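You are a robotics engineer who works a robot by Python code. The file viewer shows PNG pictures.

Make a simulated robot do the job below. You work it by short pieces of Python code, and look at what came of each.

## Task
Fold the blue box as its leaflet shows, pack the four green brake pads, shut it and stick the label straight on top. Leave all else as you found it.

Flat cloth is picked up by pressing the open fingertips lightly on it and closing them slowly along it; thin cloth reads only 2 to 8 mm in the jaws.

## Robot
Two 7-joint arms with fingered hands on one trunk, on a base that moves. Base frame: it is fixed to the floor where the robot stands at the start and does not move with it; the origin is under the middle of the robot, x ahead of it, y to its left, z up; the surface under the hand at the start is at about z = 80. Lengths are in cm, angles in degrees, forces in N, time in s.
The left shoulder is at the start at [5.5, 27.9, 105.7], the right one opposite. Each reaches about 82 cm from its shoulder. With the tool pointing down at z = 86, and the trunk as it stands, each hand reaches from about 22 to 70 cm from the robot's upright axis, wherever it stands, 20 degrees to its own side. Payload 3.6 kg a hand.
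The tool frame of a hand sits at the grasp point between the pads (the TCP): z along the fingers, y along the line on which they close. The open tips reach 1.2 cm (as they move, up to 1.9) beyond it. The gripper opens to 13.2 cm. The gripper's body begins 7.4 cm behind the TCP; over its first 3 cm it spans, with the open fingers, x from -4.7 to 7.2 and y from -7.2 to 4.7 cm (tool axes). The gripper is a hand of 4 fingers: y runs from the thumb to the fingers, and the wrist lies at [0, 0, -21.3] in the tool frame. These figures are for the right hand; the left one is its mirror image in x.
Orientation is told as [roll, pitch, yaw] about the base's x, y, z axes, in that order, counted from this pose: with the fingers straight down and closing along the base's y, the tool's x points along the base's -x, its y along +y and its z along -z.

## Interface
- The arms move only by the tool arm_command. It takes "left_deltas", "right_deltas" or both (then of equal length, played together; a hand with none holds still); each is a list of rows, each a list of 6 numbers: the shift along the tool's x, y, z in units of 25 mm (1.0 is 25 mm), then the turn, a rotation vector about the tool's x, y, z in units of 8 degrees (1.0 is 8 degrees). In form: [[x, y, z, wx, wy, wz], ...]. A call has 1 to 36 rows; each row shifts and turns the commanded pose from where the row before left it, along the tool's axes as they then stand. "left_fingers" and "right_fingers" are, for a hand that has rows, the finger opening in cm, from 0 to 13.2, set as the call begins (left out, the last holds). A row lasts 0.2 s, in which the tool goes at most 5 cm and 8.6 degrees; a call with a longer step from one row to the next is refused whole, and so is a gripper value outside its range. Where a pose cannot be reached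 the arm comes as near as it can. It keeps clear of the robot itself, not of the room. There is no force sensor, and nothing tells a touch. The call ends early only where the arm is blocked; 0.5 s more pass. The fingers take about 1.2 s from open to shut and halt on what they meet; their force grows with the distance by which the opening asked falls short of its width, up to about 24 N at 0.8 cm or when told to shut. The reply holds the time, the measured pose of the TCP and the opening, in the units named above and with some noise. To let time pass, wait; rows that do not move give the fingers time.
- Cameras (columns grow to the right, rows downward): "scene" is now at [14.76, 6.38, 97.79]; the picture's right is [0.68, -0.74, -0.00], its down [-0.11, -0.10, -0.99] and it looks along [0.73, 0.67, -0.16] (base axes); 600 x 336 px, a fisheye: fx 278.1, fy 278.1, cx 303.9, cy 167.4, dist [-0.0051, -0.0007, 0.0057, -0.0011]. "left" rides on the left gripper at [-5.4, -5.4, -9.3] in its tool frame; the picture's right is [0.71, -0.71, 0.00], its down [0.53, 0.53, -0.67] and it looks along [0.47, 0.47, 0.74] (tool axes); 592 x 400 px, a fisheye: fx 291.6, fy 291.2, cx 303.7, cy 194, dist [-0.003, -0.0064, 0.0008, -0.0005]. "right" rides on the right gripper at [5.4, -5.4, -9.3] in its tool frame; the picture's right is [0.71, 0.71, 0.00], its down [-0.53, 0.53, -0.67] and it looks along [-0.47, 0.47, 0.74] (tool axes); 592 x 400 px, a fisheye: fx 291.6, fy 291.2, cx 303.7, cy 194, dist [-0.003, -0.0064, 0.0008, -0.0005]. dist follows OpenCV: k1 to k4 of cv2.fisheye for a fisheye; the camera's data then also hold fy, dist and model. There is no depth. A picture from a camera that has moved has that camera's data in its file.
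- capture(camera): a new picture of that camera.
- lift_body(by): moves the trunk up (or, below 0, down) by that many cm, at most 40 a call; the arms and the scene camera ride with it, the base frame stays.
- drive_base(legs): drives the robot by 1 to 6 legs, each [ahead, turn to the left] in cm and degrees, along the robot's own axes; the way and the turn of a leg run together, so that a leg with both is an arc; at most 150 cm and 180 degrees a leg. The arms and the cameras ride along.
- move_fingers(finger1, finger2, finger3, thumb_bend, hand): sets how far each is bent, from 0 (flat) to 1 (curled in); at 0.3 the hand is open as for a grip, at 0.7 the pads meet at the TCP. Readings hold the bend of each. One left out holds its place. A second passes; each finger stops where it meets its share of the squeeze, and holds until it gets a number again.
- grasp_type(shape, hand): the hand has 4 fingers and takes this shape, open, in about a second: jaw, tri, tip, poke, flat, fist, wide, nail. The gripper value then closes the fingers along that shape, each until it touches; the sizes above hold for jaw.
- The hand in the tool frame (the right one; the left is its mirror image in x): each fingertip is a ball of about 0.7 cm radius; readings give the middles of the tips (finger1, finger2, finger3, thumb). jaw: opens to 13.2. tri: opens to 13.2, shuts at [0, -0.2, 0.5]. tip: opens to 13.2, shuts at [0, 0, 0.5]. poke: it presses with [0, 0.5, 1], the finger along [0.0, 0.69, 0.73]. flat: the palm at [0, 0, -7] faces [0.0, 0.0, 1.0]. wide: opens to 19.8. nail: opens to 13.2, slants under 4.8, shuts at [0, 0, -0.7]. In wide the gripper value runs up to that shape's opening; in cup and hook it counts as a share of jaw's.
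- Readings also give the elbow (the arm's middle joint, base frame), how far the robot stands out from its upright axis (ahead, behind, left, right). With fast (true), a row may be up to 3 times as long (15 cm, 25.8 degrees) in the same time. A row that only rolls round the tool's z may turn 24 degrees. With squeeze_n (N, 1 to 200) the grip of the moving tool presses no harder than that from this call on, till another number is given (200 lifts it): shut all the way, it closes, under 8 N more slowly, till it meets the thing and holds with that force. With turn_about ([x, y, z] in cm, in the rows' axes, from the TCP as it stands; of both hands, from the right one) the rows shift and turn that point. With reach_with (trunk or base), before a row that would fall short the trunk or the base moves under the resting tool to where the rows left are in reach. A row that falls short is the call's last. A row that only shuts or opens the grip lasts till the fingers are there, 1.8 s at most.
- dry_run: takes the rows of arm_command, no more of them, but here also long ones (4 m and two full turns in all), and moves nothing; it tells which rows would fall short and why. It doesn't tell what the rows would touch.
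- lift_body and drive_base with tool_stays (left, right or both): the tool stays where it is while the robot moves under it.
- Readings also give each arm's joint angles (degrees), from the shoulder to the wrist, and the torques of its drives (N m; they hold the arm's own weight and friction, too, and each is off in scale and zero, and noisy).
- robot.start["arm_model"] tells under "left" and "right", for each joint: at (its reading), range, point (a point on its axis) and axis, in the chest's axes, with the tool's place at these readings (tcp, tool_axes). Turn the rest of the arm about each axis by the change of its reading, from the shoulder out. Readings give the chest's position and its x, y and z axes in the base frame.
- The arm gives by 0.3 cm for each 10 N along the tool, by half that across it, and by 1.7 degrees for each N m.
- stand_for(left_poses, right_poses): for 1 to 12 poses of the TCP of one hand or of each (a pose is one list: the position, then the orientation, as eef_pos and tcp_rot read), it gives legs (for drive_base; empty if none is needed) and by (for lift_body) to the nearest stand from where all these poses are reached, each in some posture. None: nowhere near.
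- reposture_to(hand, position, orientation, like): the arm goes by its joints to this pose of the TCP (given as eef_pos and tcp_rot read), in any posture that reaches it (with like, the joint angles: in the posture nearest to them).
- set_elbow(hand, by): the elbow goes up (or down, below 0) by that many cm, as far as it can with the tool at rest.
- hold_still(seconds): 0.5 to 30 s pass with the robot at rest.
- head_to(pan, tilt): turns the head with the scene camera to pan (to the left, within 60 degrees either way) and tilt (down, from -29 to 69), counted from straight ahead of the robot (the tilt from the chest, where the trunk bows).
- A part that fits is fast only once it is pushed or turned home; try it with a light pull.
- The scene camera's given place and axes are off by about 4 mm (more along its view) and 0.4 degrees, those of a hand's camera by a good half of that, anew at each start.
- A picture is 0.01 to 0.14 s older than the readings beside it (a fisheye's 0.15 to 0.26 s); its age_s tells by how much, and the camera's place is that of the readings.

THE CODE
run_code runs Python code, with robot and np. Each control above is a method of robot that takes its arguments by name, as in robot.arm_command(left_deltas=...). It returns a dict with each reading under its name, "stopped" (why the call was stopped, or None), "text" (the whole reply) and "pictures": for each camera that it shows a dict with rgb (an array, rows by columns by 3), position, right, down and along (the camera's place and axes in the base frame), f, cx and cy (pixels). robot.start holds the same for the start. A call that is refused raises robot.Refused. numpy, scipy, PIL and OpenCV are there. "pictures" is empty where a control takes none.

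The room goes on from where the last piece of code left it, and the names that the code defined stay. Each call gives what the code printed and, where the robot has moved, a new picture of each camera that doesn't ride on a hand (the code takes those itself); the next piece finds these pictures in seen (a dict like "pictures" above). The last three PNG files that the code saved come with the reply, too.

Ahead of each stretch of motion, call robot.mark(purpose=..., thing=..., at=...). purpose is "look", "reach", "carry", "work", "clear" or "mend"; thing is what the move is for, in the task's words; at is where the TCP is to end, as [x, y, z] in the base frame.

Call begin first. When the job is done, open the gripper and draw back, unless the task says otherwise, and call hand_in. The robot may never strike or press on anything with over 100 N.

Request:
begin()

```text
The code runs in /workdir/runs/start0.
time: 0.0
left_eef_pos: [38.05, 35.97, 99.56]
left_tcp_rot: [0.0, 0.1, 0.0]
left_gripper_width: 13.19
left_shape: jaw
left_bend: [0.3, 0.3, 0.3, 0.3]
left_fingertips: [[-7.36, 0.03, 0.5], [0.01, 7.34, 0.51], [7.36, -0.05, 0.45], [0.02, -7.31, 0.5]]
left_joint angles: [62.9, 79.9, -25.0, 116.2, -74.3, 115.2, -35.5]
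left_joint torques: [9.98, 7.54, 3.89, -0.26, 0.02, 0.05, -0.12]
left_elbow: [20.43, 55.31, 107.88]
right_eef_pos: [35.44, -0.39, 103.01]
right_tcp_rot: [0.0, 0.0, -0.2]
right_gripper_width: 13.2
right_shape: jaw
right_bend: [0.3, 0.3, 0.3, 0.3]
right_fingertips: [[7.23, 0.04, 0.51], [0.01, 7.27, 0.55], [-7.25, 0.01, 0.49], [0.01, -7.28, 0.45]]
right_joint angles: [99.9, 22.8, -46.7, 97.8, 101.1, -115.2, 9.4]
right_joint torques: [12.51, 3.93, 4.01, -0.29, -0.01, -0.16, 0.12]
right_elbow: [36.5, -26.17, 111.83]
trunk travel left (down, up): [-32.5, 35.1]
robot x, y, heading: [0.04, 0.03, 0.0]
stands out: [46.0, 25.8, 62.5, 34.8]
chest position: [1.66, -0.04, 104.77]
chest axes: [[0.9969, 0.0, -0.0788], [0.0, 1.0, -0.0001], [0.0788, 0.0001, 0.9969]]
head pan, tilt: [42.7, 8.9]
at 0 s; pictures: scene
```

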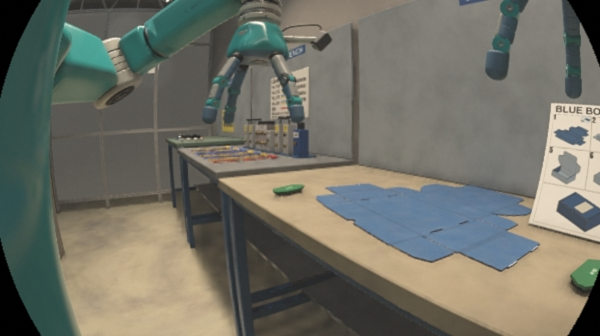

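```python
from PIL import Image
import json
print(robot.start.keys())
print(robot.start['arm_model'])
def sv(p,name,s=2):
    im=Image.fromarray(p['rgb']); im=im.resize((im.width*s,im.height*s),Image.LANCZOS); im.save(name)
for c in ['left','right','scene']:
    r=robot.capture(camera=c)
    p=r['pictures'][c]
    print({k:v for k,v in p.items() if k!='rgb'})
    sv(p,c+'.png')
print(r['text'])
```

```text
dict_keys(['stopped', 'text', 'time', 'left_eef_pos', 'left_tcp_rot', 'left_gripper_width', 'left_shape', 'left_bend', 'left_fingertips', 'left_joint angles', 'left_joint torques', 'left_elbow', 'right_eef_pos', 'right_tcp_rot', 'right_gripper_width', 'right_shape', 'right_bend', 'right_fingertips', 'right_joint angles', 'right_joint torques', 'right_elbow', 'trunk travel left (down, up)', 'robot x, y, heading', 'stands out', 'chest position', 'chest axes', 'head pan, tilt', 'pictures', 'arm_model'])
{'left': {'at': [62.86, 79.91, -24.95, 116.24, -74.31, 115.22, -35.45], 'range': [[-66.0, 170.0], [-23.0, 147.0], [-147.0, 147.0], [2.0, 144.0], [-164.0, 164.0], [-115.0, 115.0], [-172.0, 172.0]], 'point': [[1.89, 21.45, 0.15], [3.68, 27.93, 1.19], [7.5, 36.46, 1.79], [18.58, 55.27, 4.78], [25.12, 50.38, 9.95], [34.71, 35.95, 19.08], [35.14, 35.94, 13.59]], 'axis': [[0.0003, -0.9553, -0.2956], [0.4554, -0.263, 0.8506], [-0.4077, -0.9109, -0.0634], [0.5255, -0.1773, -0.8321], [-0.4896, 0.7369, -0.4661], [0.812, 0.5801, 0.0641], [-0.0788, 0.0, 0.9969]], 'slides': [False, False, False, False, False, False, False], 'tcp': [36.39, 35.94, -2.15], 'tool_axes': [[-0.9969, 0.0, -0.0788], [0.0, 1.0, -0.0001], [0.0788, 0.0, -0.9969]]}, 'right': {'at': [99.87, 22.85, -46.74, 97.76, 101.09, -115.2, 9.35], 'range': [[-66.0, 170.0], [-23.0, 147.0], [-147.0, 147.0], [2.0, 144.0], [-164.0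, 164.0], [-115.0, 115.0], [-172.0, 172.0]], 'point': [[1.89, -21.46, 0.14], [3.87, -27.57, 2.39], [13.05, -27.98, 4.2], [34.32, -26.33, 9.71], [35.48, -17.87, 14.24], [31.97, -0.38, 22.32], [32.41, -0.38, 16.84]], 'axis': [[-0.0003, -0.9554, 0.2955], [0.1723, -0.2911, -0.9411], [0.9802, -0.0438, 0.193], [-0.1922, -0.443, 0.8757], [-0.1791, 0.8932, 0.4125], [0.9838, 0.1613, 0.0779], [0.079, -0.0005, -0.9969]], 'slides': [False, False, False, False, False, False, False], 'tcp': [33.66, -0.39, 1.1], 'tool_axes': [[-0.9969, 0.0012, -0.079], [0.0013, 1.0, -0.0004], [0.079, -0.0005, -0.9969]]}}
{'position': array([ 43.38,  30.5 , 108.81]), 'right': array([-0.7061, -0.7081,  0.0011]), 'down': array([-0.5265,  0.526 ,  0.668 ]), 'along': array([-0.4736,  0.471 , -0.7442]), 'f': 291.6, 'cx': 303.7, 'cy': 194.0, 'fy': 291.2, 'dist': array([-0.003 , -0.0064,  0.0008, -0.0005]), 'model': 'fisheye', 'age_s': 0.205}
{'position': array([ 30.1 ,  -5.66, 112.38]), 'right': array([-0.7069,  0.7073, -0.001 ]), 'down': array([0.5262, 0.5269, 0.6674]), 'along': array([ 0.4726,  0.4713, -0.7446]), 'f': 291.6, 'cx': 303.7, 'cy': 194.0, 'fy': 291.2, 'dist': array([-0.003 , -0.0064,  0.0008, -0.0005]), 'model': 'fisheye', 'age_s': 0.195}
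{'position': array([14.76,  6.38, 97.79]), 'right': array([ 6.777e-01, -7.353e-01, -6.000e-04]), 'down': array([-0.1145, -0.1048, -0.9879]), 'along': array([ 0.7263,  0.6696, -0.1552]), 'f': 278.1, 'cx': 303.9, 'cy': 167.4, 'fy': 278.1, 'dist': array([-0.0051, -0.0007,  0.0057, -0.0011]), 'model': 'fisheye', 'age_s': 0.172}
taken
at 0 s; pictures: left.png, right.png, scene.png
```

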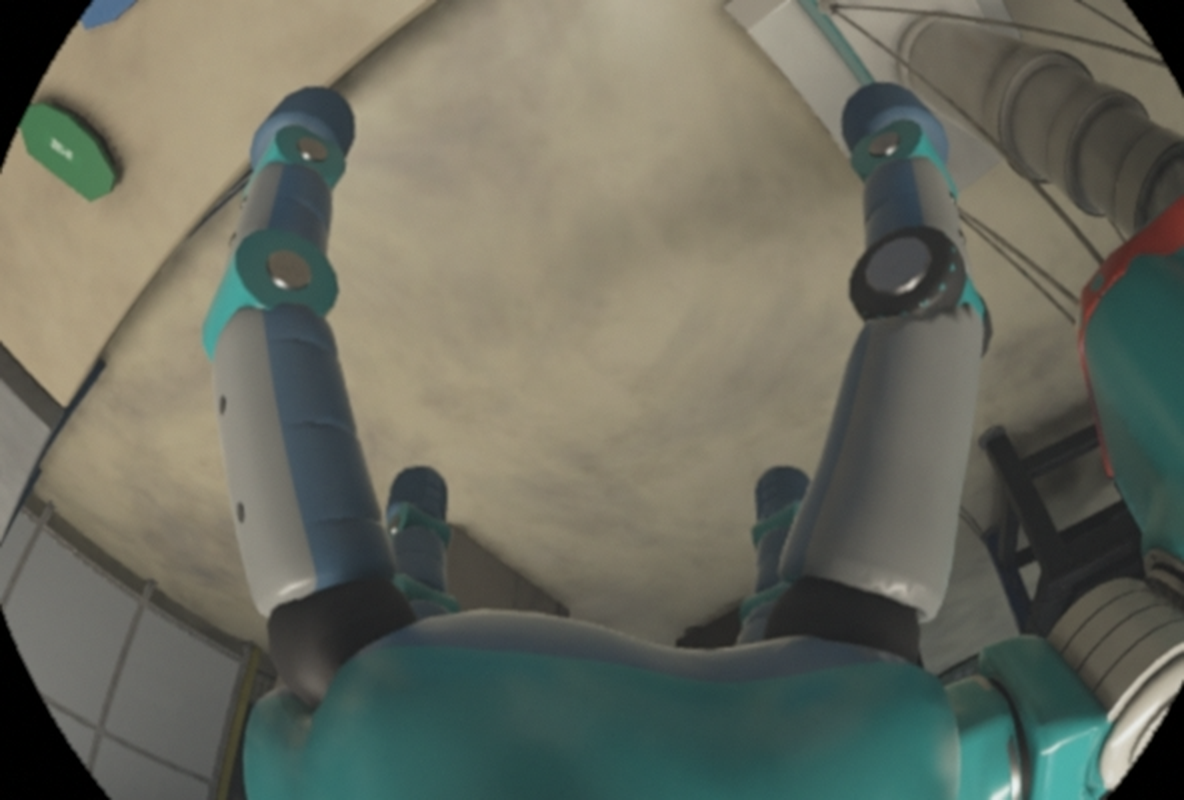

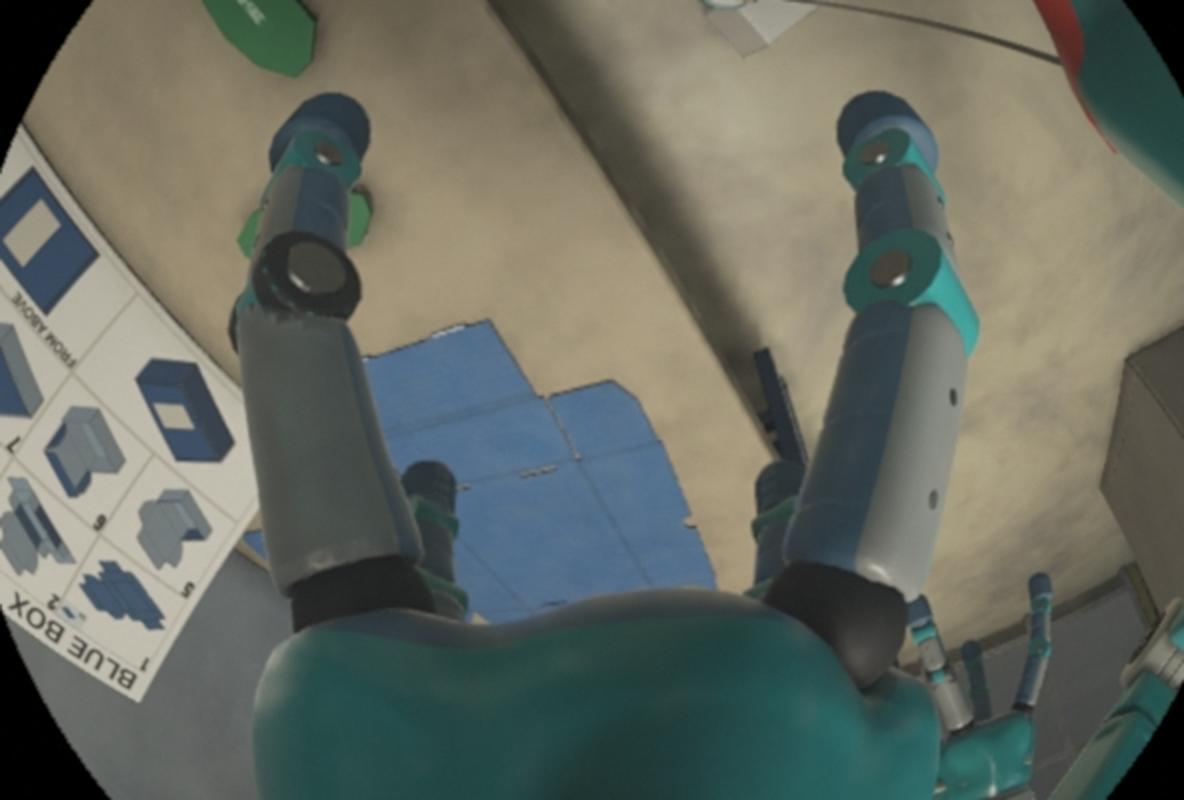

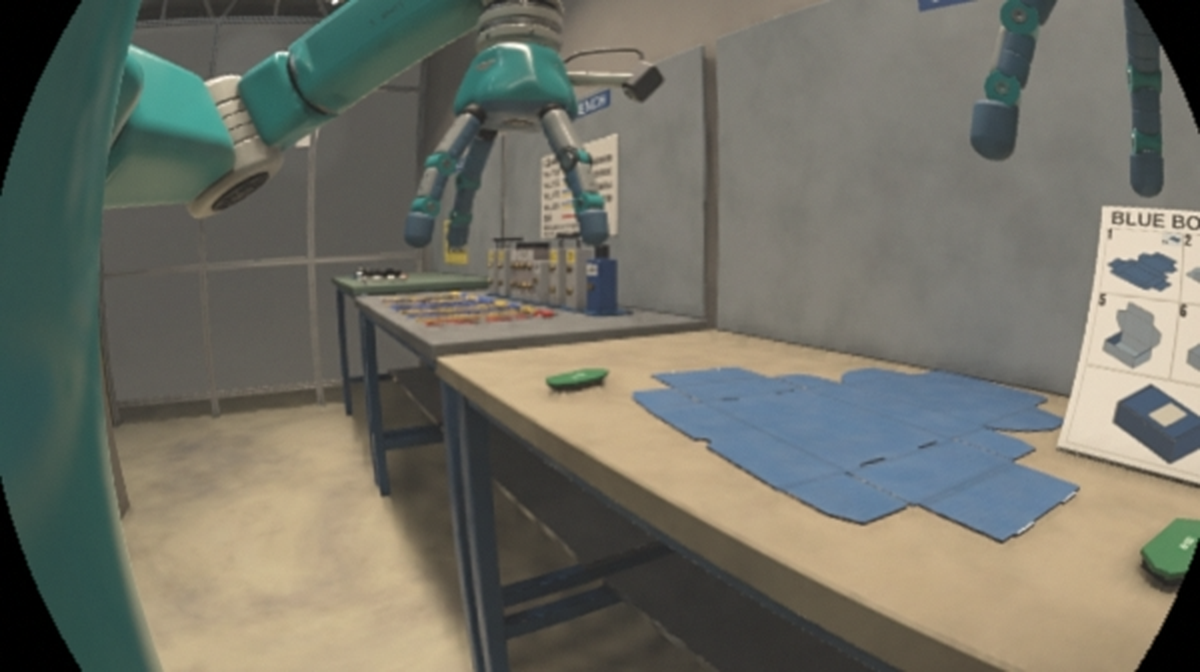

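```python
import cv2
from scipy.spatial.transform import Rotation as Rot
def KD(p):
    return np.array([[p['f'],0,p['cx']],[0,p.get('fy',p['f']),p['cy']],[0,0,1.]]), np.array(p['dist'],float).reshape(4,1)
def Rc(p):
    return np.array([p['right'],p['down'],p['along']],float).T
def ray(p,uv):
    uv=np.atleast_2d(np.array(uv,float))
    x=(uv[:,0]-p['cx'])/p['f']; y=(uv[:,1]-p['cy'])/p.get('fy',p['f'])
    td=np.hypot(x,y); k=p['dist']; t=td.copy()
    for i in range(20):
        f=t*(1+k[0]*t**2+k[1]*t**4+k[2]*t**6+k[3]*t**8)-td
        d=1+3*k[0]*t**2+5*k[1]*t**4+7*k[2]*t**6+9*k[3]*t**8
        t-=f/d
    s=np.sin(t)/np.maximum(td,1e-9)
    return np.stack([x*s,y*s,np.cos(t)],1)@Rc(p).T
def hit(p,uv,z=80.):
    d=ray(p,uv); o=np.array(p['position'],float)
    return o+d*((z-o[2])/d[:,2])[:,None]
def proj(p,P):
    P=np.atleast_2d(np.array(P,float))
    c=(P-np.array(p['position']))@Rc(p)
    r=np.hypot(c[:,0],c[:,1]); t=np.arctan2(r,c[:,2]); k=p['dist']
    td=t*(1+k[0]*t**2+k[1]*t**4+k[2]*t**6+k[3]*t**8)
    s=td/np.maximum(r,1e-9)
    return np.stack([p['cx']+p['f']*c[:,0]*s,p['cy']+p.get('fy',p['f'])*c[:,1]*s],1)
def ortho(p,x0,x1,y0,y1,z=80.,ppc=12):
    # top view: up = +x, left = +y
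    xs=np.arange(x1,x0,-1/ppc); ys=np.arange(y1,y0,-1/ppc)
    X,Y=np.meshgrid(xs,ys,indexing='ij')
    uv=proj(p,np.stack([X.ravel(),Y.ravel(),np.full(X.size,z)],1)).astype(np.float32)
    return cv2.remap(p['rgb'],uv[:,0].reshape(X.shape),uv[:,1].reshape(X.shape),cv2.INTER_CUBIC)
np.set_printoptions(precision=2,suppress=True,linewidth=150)
P0={c:robot.capture(camera=c)['pictures'][c] for c in ['left','right','scene']}
print(hit(P0['scene'],[(219,179),(360,165),(430,316),(317,197),(501,270),(431,261),(539,244)]))
robot.mark(purpose='look',thing='leaflet',at=[35.44,-0.39,103.01])
r=robot.head_to(pan=-5,tilt=18)
print(r['text'])
P1=robot.capture(camera='scene')['pictures']['scene']
sv(P1,'scene.png',3)
```

```text
[[ 60.46  87.14  80.  ]
 [119.79  69.46  80.  ]
 [ 37.72  10.85  80.  ]
 [ 65.64  48.91  80.  ]
 [ 51.46   4.88  80.  ]
 [ 49.4   14.83  80.  ]
 [ 64.    -1.46  80.  ]]
time: 1.6
left_eef_pos: [37.94, 36.02, 99.51]
left_tcp_rot: [0.0, 0.1, 0.0]
left_gripper_width: 13.19
left_shape: jaw
left_bend: [0.3, 0.3, 0.3, 0.3]
left_fingertips: [[-7.36, 0.03, 0.5], [0.01, 7.34, 0.51], [7.36, -0.05, 0.45], [0.02, -7.31, 0.5]]
left_joint angles: [62.7, 80.0, -24.9, 116.4, -74.3, 115.1, -35.4]
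left_joint torques: [10.01, 7.44, 3.94, -0.27, 0.03, 0.05, -0.11]
left_elbow: [20.52, 55.36, 108.02]
right_eef_pos: [35.36, -0.37, 102.92]
right_tcp_rot: [0.0, 0.1, -0.2]
right_gripper_width: 13.2
right_shape: jaw
right_bend: [0.3, 0.3, 0.3, 0.3]
right_fingertips: [[7.23, 0.04, 0.51], [0.01, 7.27, 0.55], [-7.25, 0.01, 0.49], [0.01, -7.28, 0.45]]
right_joint angles: [99.8, 22.8, -46.8, 97.9, 101.1, -115.1, 9.5]
right_joint torques: [12.65, 3.7, 3.46, -0.92, 0.03, -0.16, 0.07]
right_elbow: [36.68, -26.07, 111.64]
trunk travel left (down, up): [-32.5, 35.1]
robot x, y, heading: [0.04, 0.03, 0.0]
stands out: [45.9, 25.8, 62.6, 34.8]
chest position: [1.66, -0.04, 104.77]
chest axes: [[0.9969, 0.0, -0.0788], [0.0, 1.0, -0.0001], [0.0788, 0.0001, 0.9969]]
head pan, tilt: [-4.9, 18.0]
at 2 s; pictures: scene, scene.png
```

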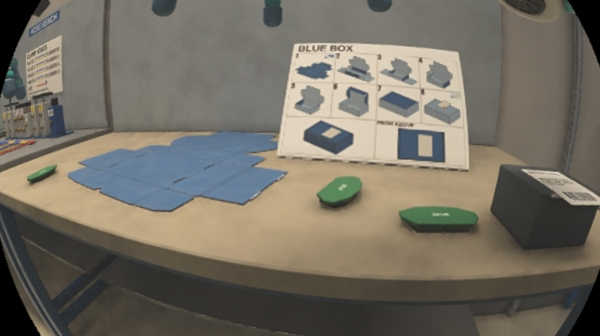

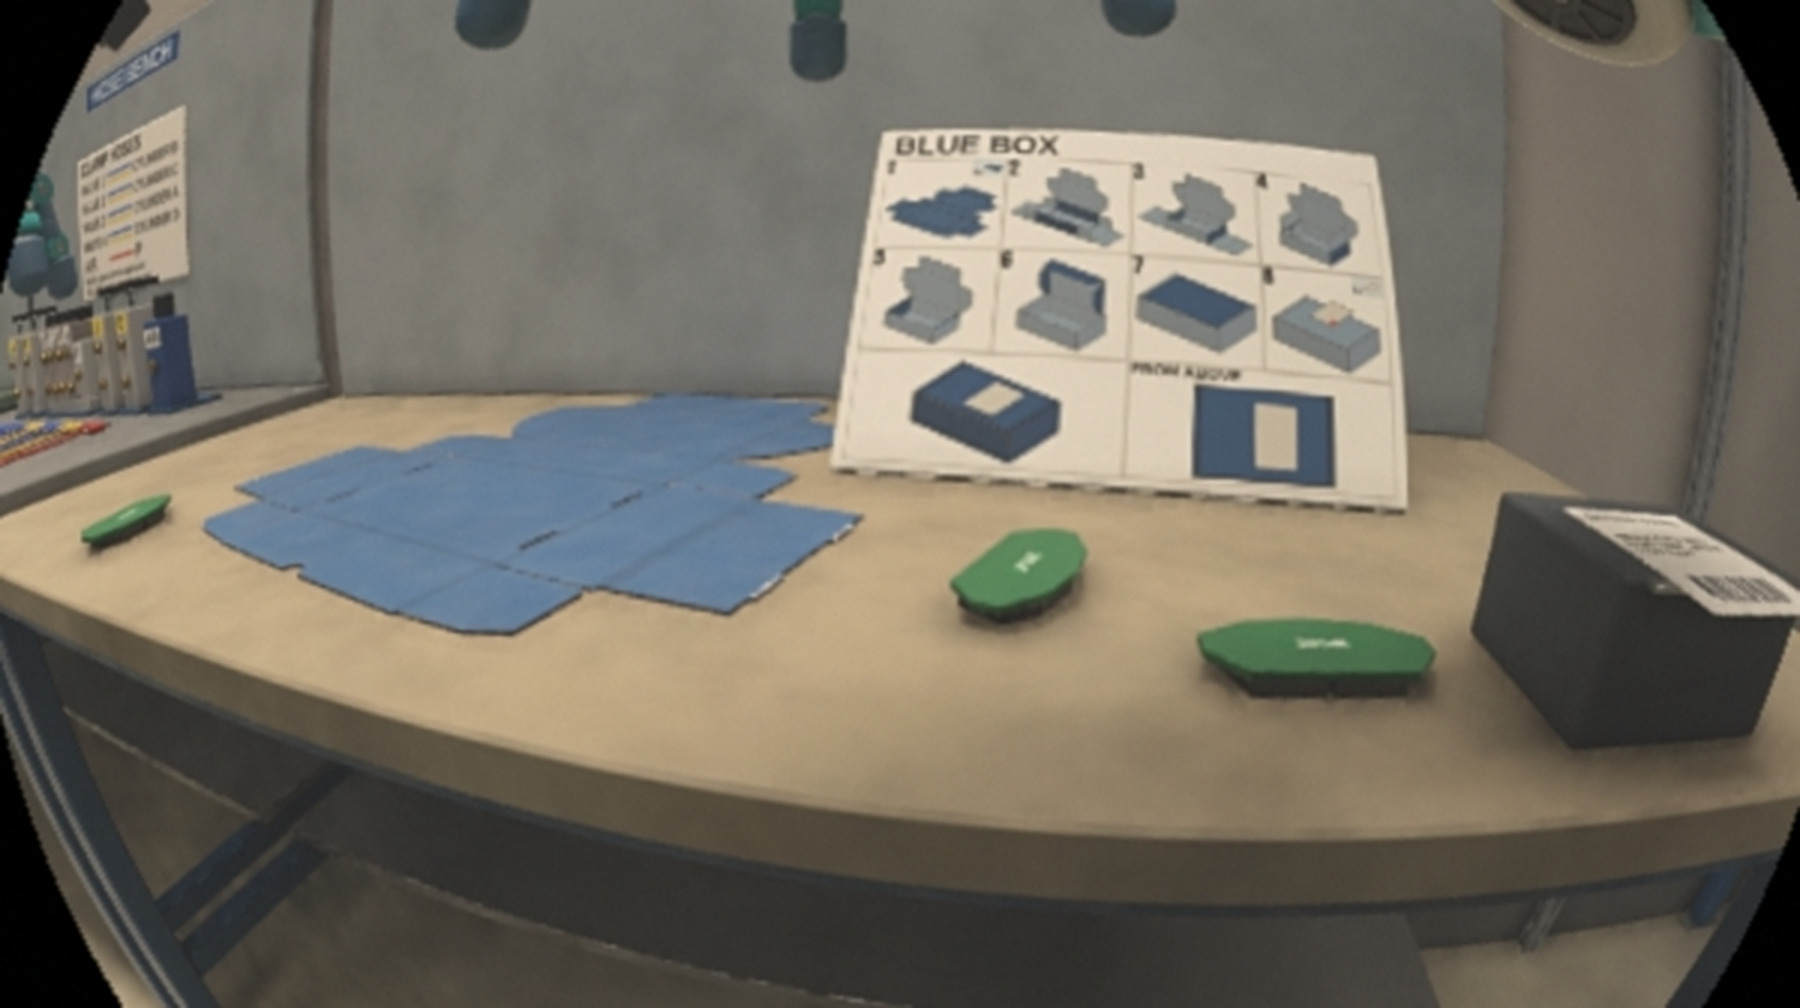

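```python
def cap(c,n=1):
    ps=[robot.capture(camera=c)['pictures'][c] for i in range(n)]
    p=dict(ps[-1]); p['rgb']=np.clip(np.mean([q['rgb'].astype(float) for q in ps],0)+.5,0,255).astype(np.uint8)
    for k in ['position','right','down','along']:
        p[k]=np.mean([q[k] for q in ps],0)
    return p
def crop(p,box,name,s=6):
    im=Image.fromarray(p['rgb']).crop(box); im=im.resize((im.width*s,im.height*s),Image.BICUBIC); im.save(name)
P1=cap('scene',8)
crop(P1,(270,35,480,180),'a.png',8)
def top(p,x0,x1,y0,y1,name,z=80.,ppc=12,step=10):
    o=ortho(p,x0,x1,y0,y1,z,ppc).copy()
    for x in np.arange(np.ceil(x0/step)*step,x1,step):
        v=int(round((x1-x)*ppc)); cv2.line(o,(0,v),(12,v),(255,0,0),1); cv2.putText(o,'%g'%x,(14,v+4),0,.4,(255,0,0),1)
        for y in np.arange(np.ceil(y0/step)*step,y1,step):
            cv2.circle(o,(int(round((y1-y)*ppc)),v),1,(255,0,0),-1)
    for y in np.arange(np.ceil(y0/step)*step,y1,step):
        u=int(round((y1-y)*ppc)); cv2.line(o,(u,0),(u,12),(255,0,0),1); cv2.putText(o,'%g'%y,(u-8,24),0,.4,(255,0,0),1)
    Image.fromarray(o).save(name)
top(P1,15,125,-60,100,'b.png',ppc=9)
PR0=cap('right',6)
im=Image.fromarray(PR0['rgb']).crop((0,50,160,360)).rotate(150,expand=True,resample=Image.BICUBIC); im=im.resize((im.width*4,im.height*4),Image.BICUBIC); im.save('c.png')
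```

```text
at 2 s; pictures: a.png, b.png, c.png
```

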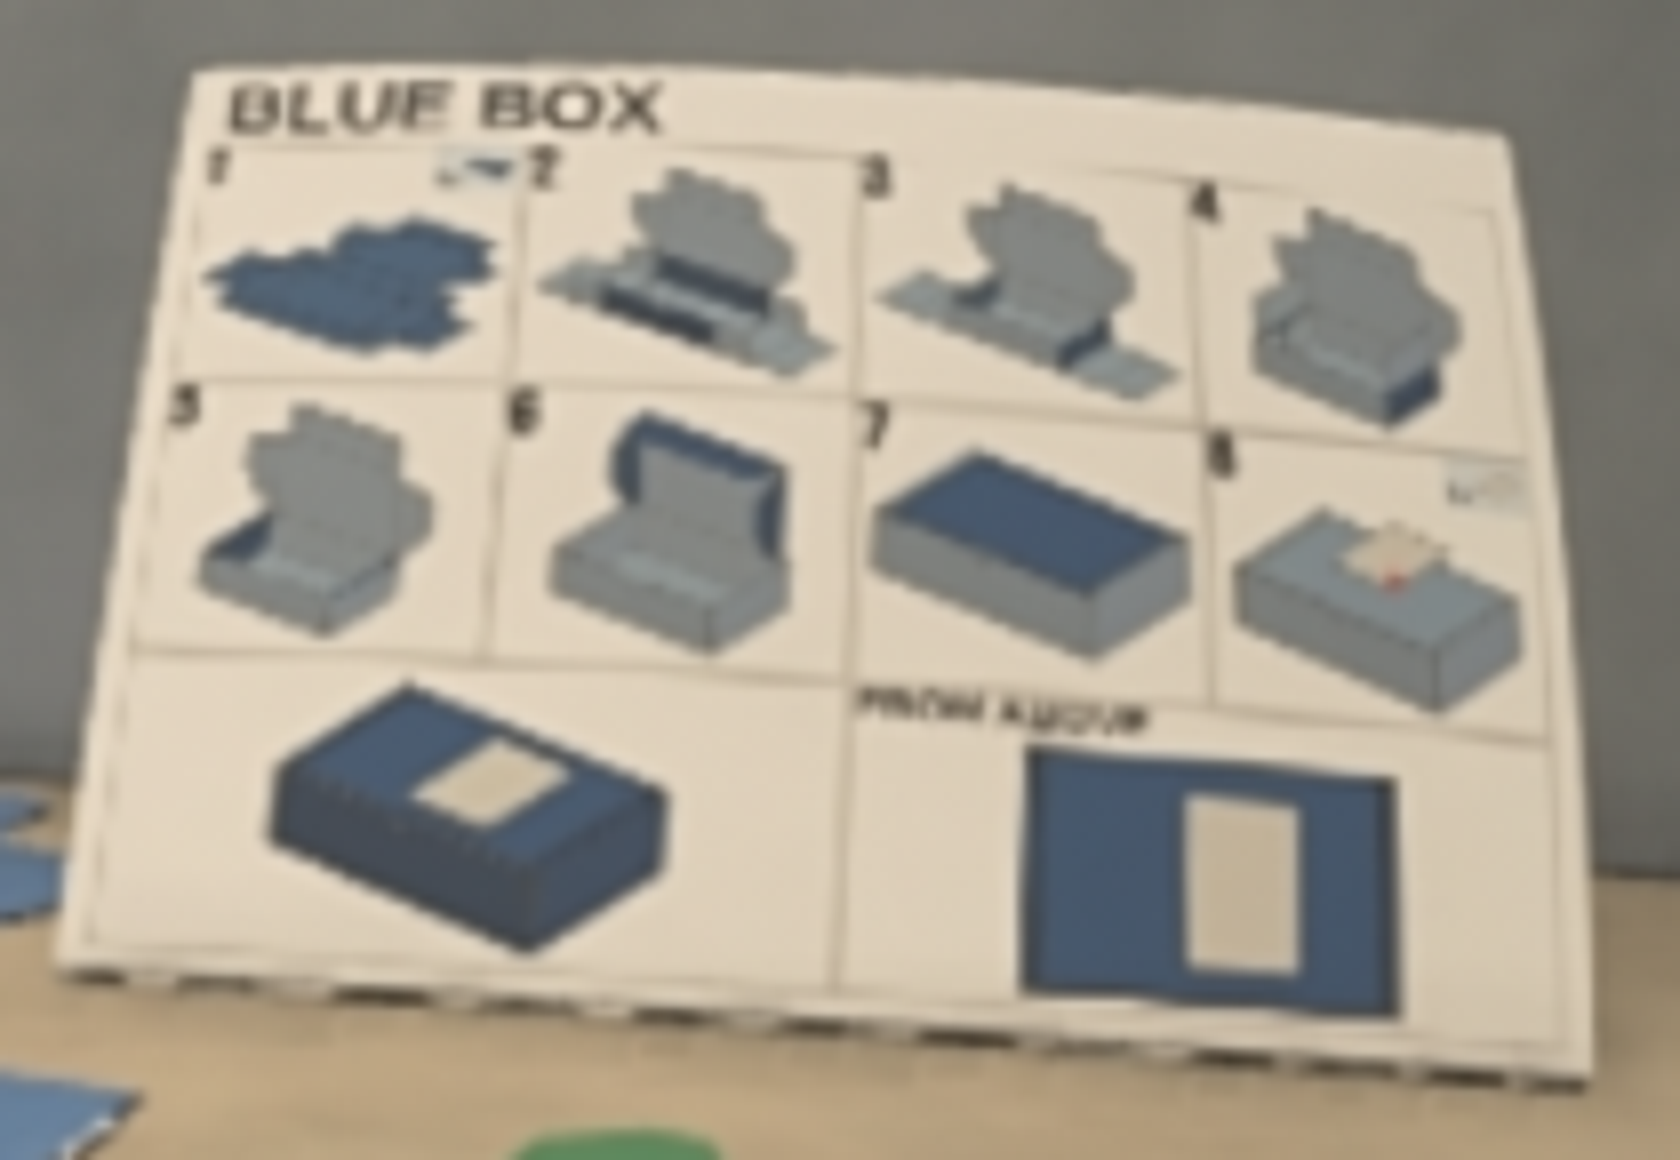

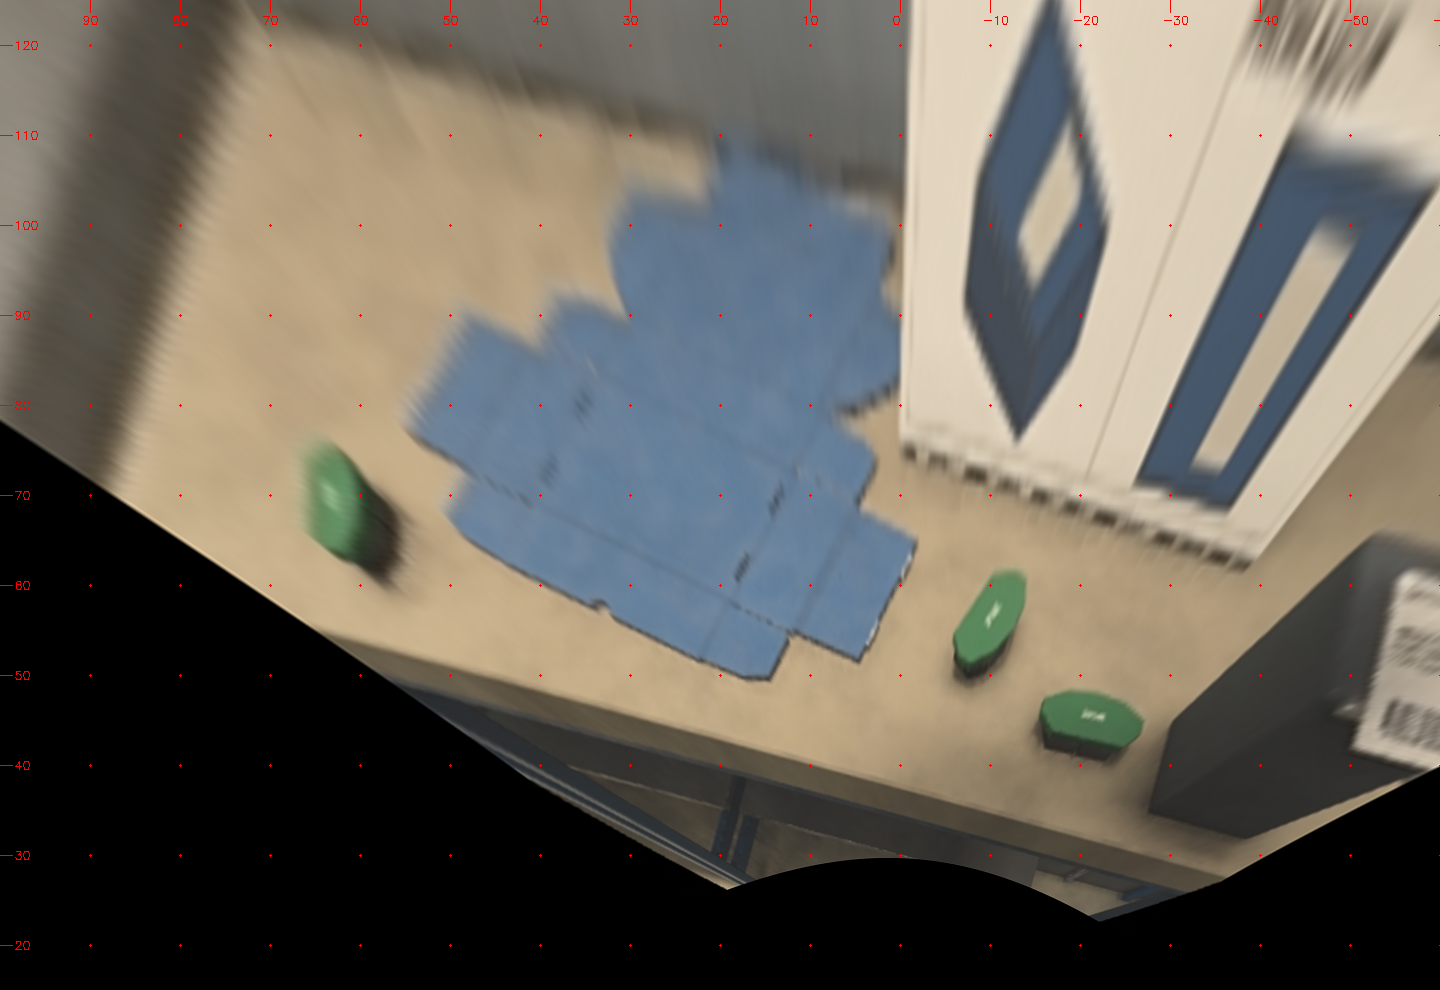

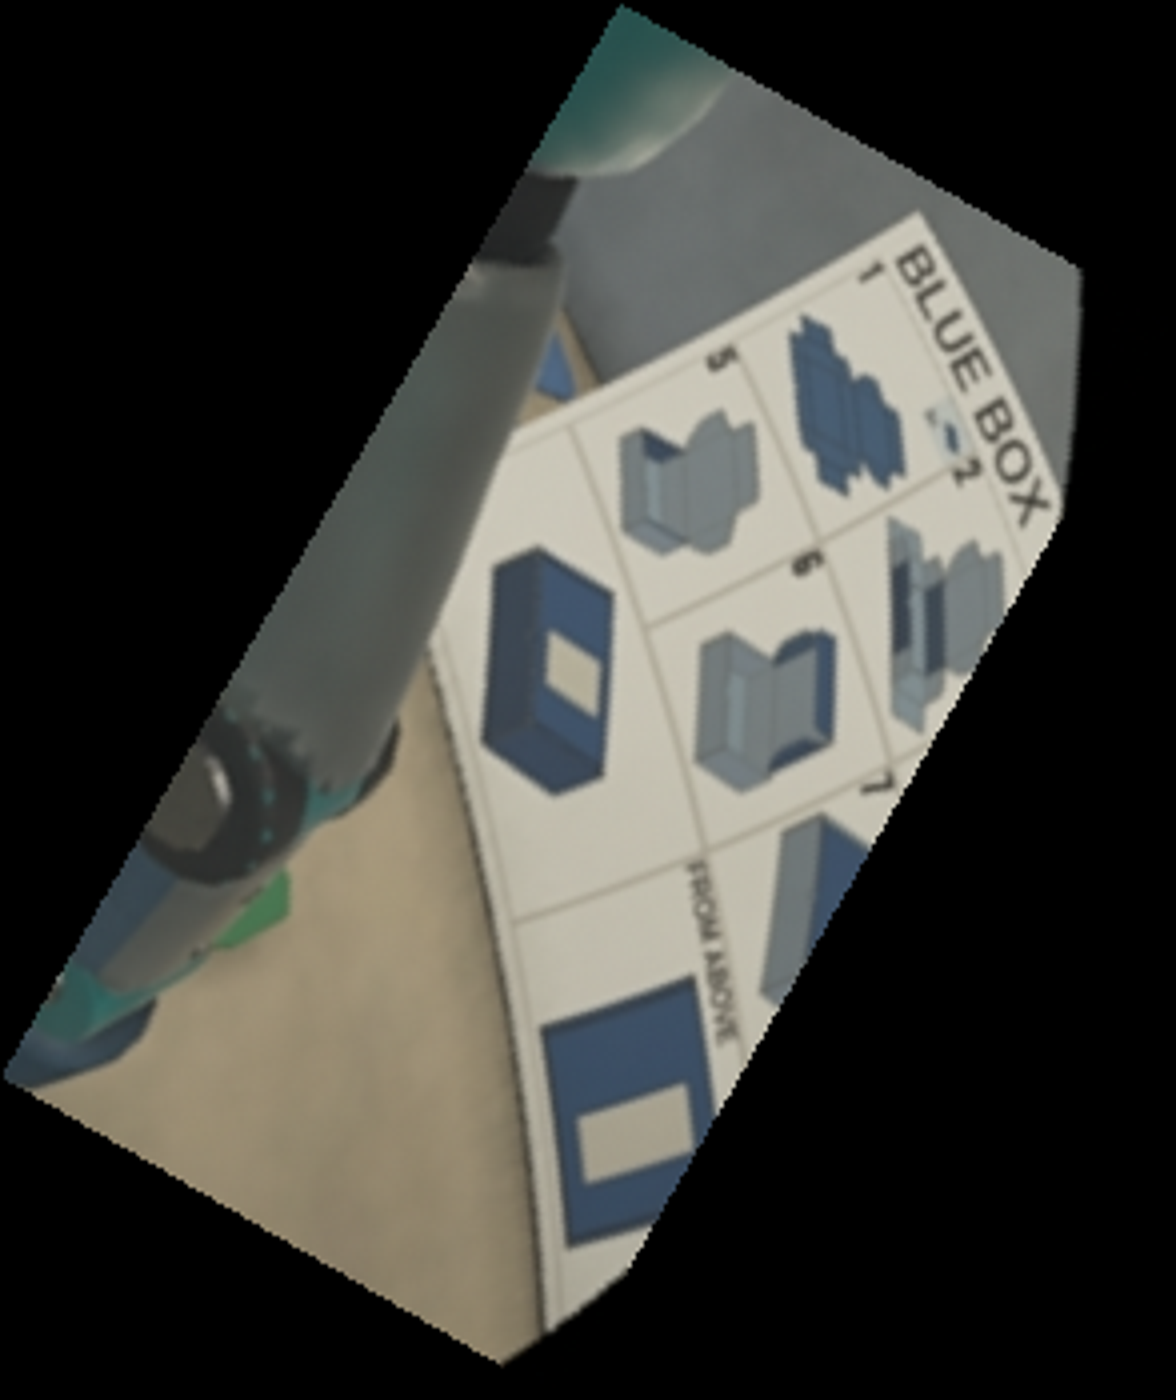

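```python
PL0=cap('left',4)
robot.mark(purpose='look',thing='bench with blue box and brake pads',at=[35.4,-0.4,129])
r=robot.lift_body(by=26)
print(r['text'])
r=robot.head_to(pan=-5,tilt=38)
P2=cap('scene',6)
print({k:v for k,v in P2.items() if k!='rgb'})
sv(P2,'a.png',3)
top(P2,15,125,-70,100,'b.png',ppc=9)
```

```text
time: 5.2
left_eef_pos: [38.0, 35.86, 125.51]
left_tcp_rot: [0.0, 0.1, 0.0]
left_gripper_width: 13.19
left_shape: jaw
left_bend: [0.3, 0.3, 0.3, 0.3]
left_fingertips: [[-7.36, 0.03, 0.5], [0.01, 7.34, 0.51], [7.36, -0.05, 0.45], [0.02, -7.31, 0.5]]
left_joint angles: [62.3, 77.1, -29.3, 112.8, -76.3, 115.2, -37.3]
left_joint torques: [11.23, 6.59, 4.17, -0.36, 0.07, 0.15, -0.15]
left_elbow: [19.76, 54.56, 134.29]
right_eef_pos: [35.43, -0.4, 128.94]
right_tcp_rot: [0.0, 0.1, -0.2]
right_gripper_width: 13.2
right_shape: jaw
right_bend: [0.3, 0.3, 0.3, 0.3]
right_fingertips: [[7.23, 0.04, 0.51], [0.01, 7.27, 0.55], [-7.25, 0.01, 0.49], [0.01, -7.28, 0.45]]
right_joint angles: [95.9, 21.8, -47.3, 94.4, 99.7, -115.1, 5.5]
right_joint torques: [12.37, 3.62, 4.59, -1.26, 0.1, -0.26, 0.13]
right_elbow: [34.81, -26.48, 137.85]
trunk travel left (down, up): [-58.5, 9.1]
robot x, y, heading: [0.04, 0.03, 0.0]
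stands out: [46.0, 25.8, 62.0, 34.9]
chest position: [0.17, 0.04, 130.46]
chest axes: [[1.0, 0.0, -0.0031], [0.0, 1.0, -0.0001], [0.0031, 0.0001, 1.0]]
head pan, tilt: [-5.0, 18.0]
{'position': array([ 16.3 ,  -0.75, 119.32]), 'right': array([-0.09, -1.  ,  0.  ]), 'down': array([-0.62,  0.05, -0.79]), 'along': array([ 0.78, -0.07, -0.62]), 'f': 278.1, 'cx': 303.9, 'cy': 167.4, 'fy': 278.1, 'dist': array([-0.01, -0.  ,  0.01, -0.  ]), 'model': 'fisheye', 'age_s': 0.185}
at 6 s; pictures: scene, a.png, b.png
```

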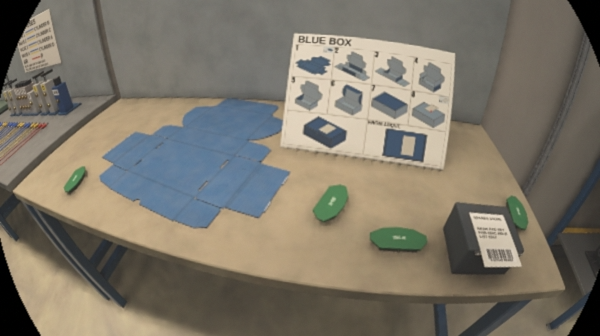

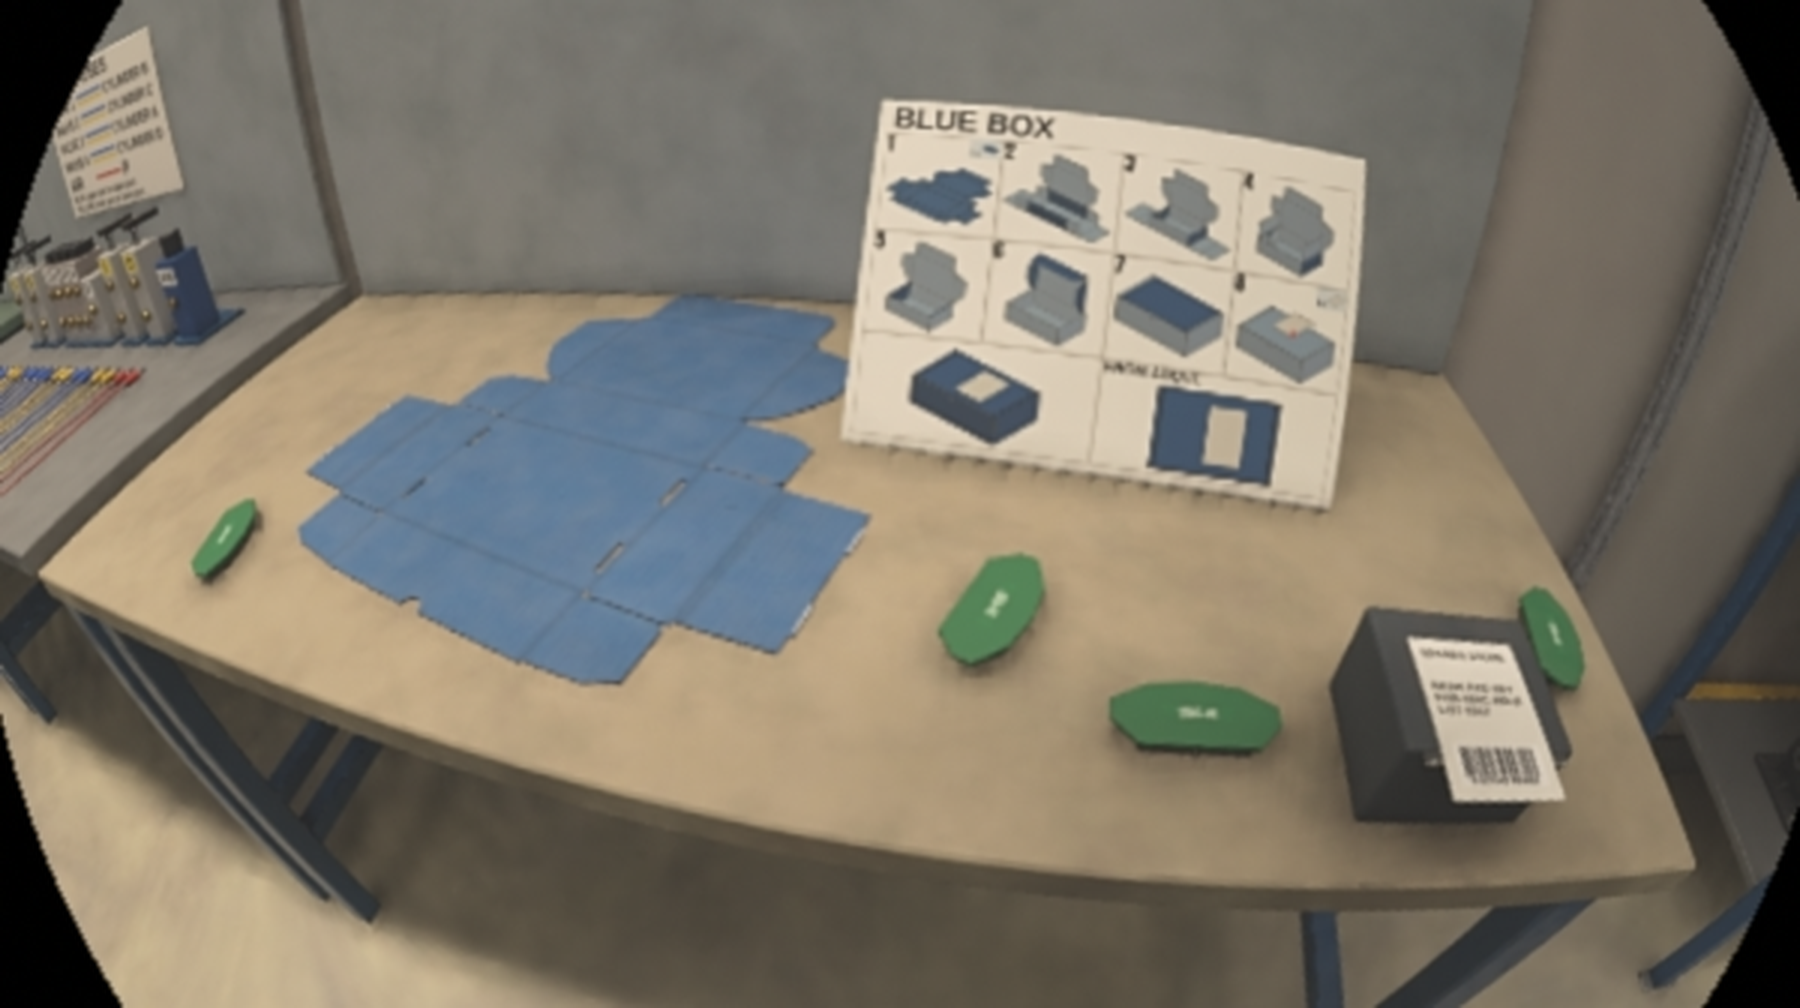

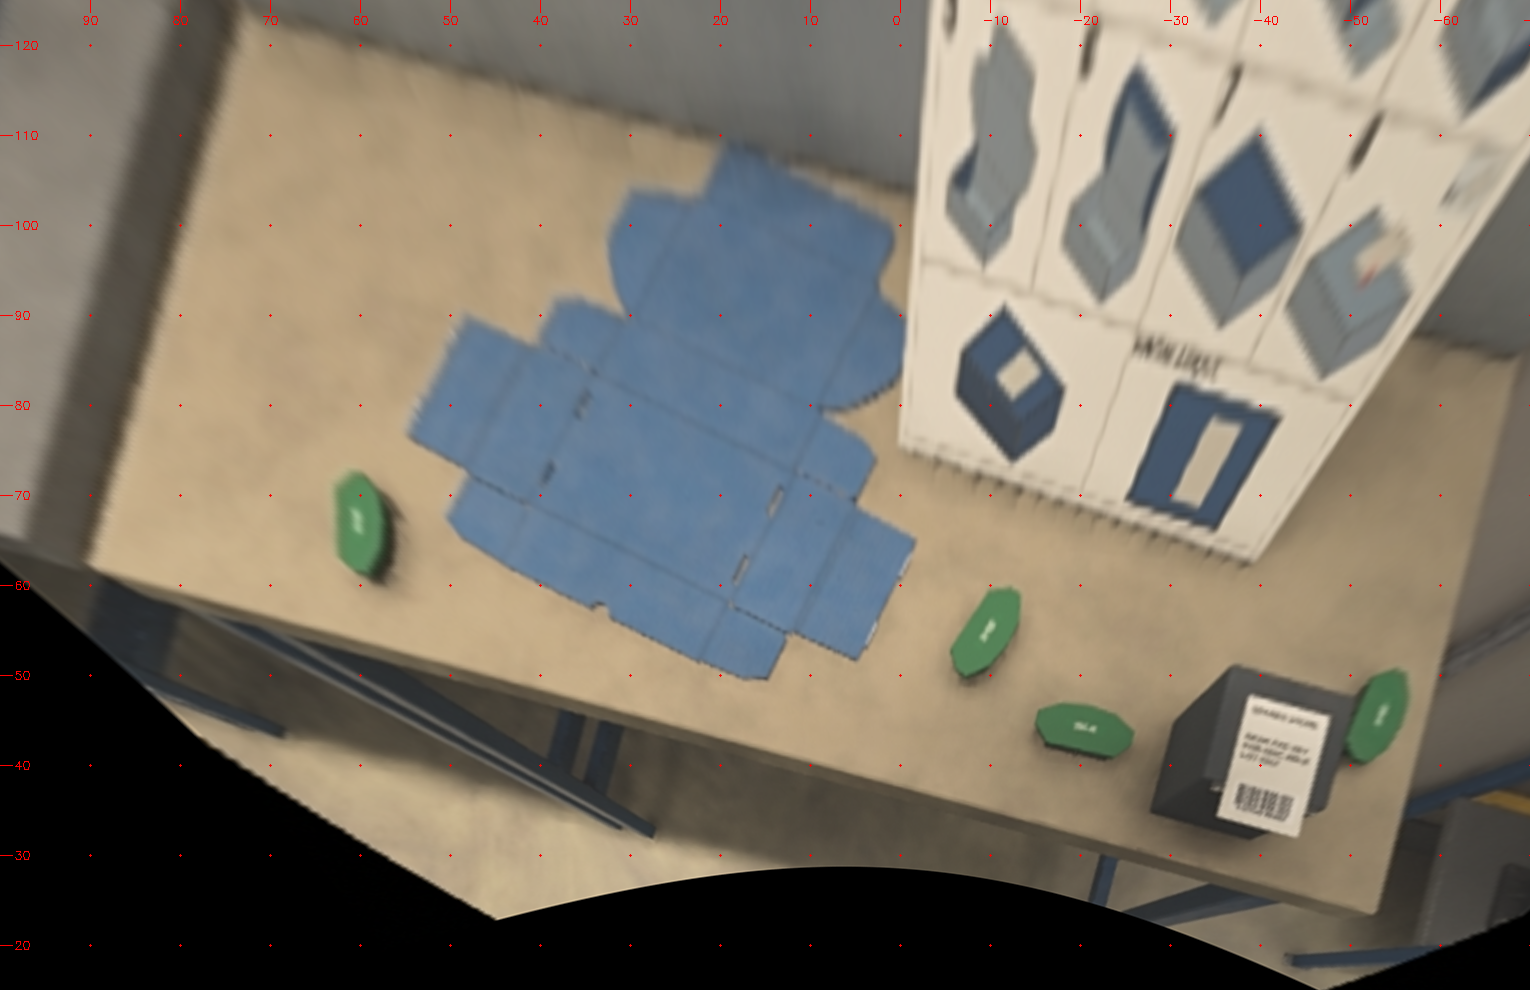

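```python
PL2=cap('left',4); PR2=cap('right',4)
sv(PL2,'a.png'); sv(PR2,'b.png')
class Fr:
    def __init__(s,o,a):
        s.o=np.array(o,float); s.a=a; s.R=Rot.from_euler('z',a,degrees=True).as_matrix()
    def w(s,P): return np.array(P,float)@s.R.T+s.o
    def l(s,P): return (np.array(P,float)-s.o)@s.R
def topf(p,F,x0,x1,y0,y1,name=None,z=0.,ppc=20,step=5):
    xs=np.arange(x1,x0,-1/ppc); ys=np.arange(y1,y0,-1/ppc)
    X,Y=np.meshgrid(xs,ys,indexing='ij')
    uv=proj(p,F.w(np.stack([X.ravel(),Y.ravel(),np.full(X.size,z)],1))).astype(np.float32)
    o=cv2.remap(p['rgb'],uv[:,0].reshape(X.shape),uv[:,1].reshape(X.shape),cv2.INTER_CUBIC).copy()
    for x in np.arange(np.ceil(x0/step)*step,x1,step):
        v=int(round((x1-x)*ppc)); cv2.line(o,(0,v),(12,v),(255,0,0),1); cv2.putText(o,'%g'%x,(14,v+4),0,.4,(255,0,0),1)
        for y in np.arange(np.ceil(y0/step)*step,y1,step):
            cv2.circle(o,(int(round((y1-y)*ppc)),v),1,(255,0,0),-1)
    for y in np.arange(np.ceil(y0/step)*step,y1,step):
        u=int(round((y1-y)*ppc)); cv2.line(o,(u,0),(u,12),(255,0,0),1); cv2.putText(o,'%g'%y,(u-8,24),0,.4,(255,0,0),1)
    if name: Image.fromarray(o).save(name)
    return o
B=Fr([70.6,26.4,80],-26.3)
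topf(P2,B,-20,45,-35,35,'c.png');
```

```text
at 6 s; pictures: a.png, b.png, c.png
```

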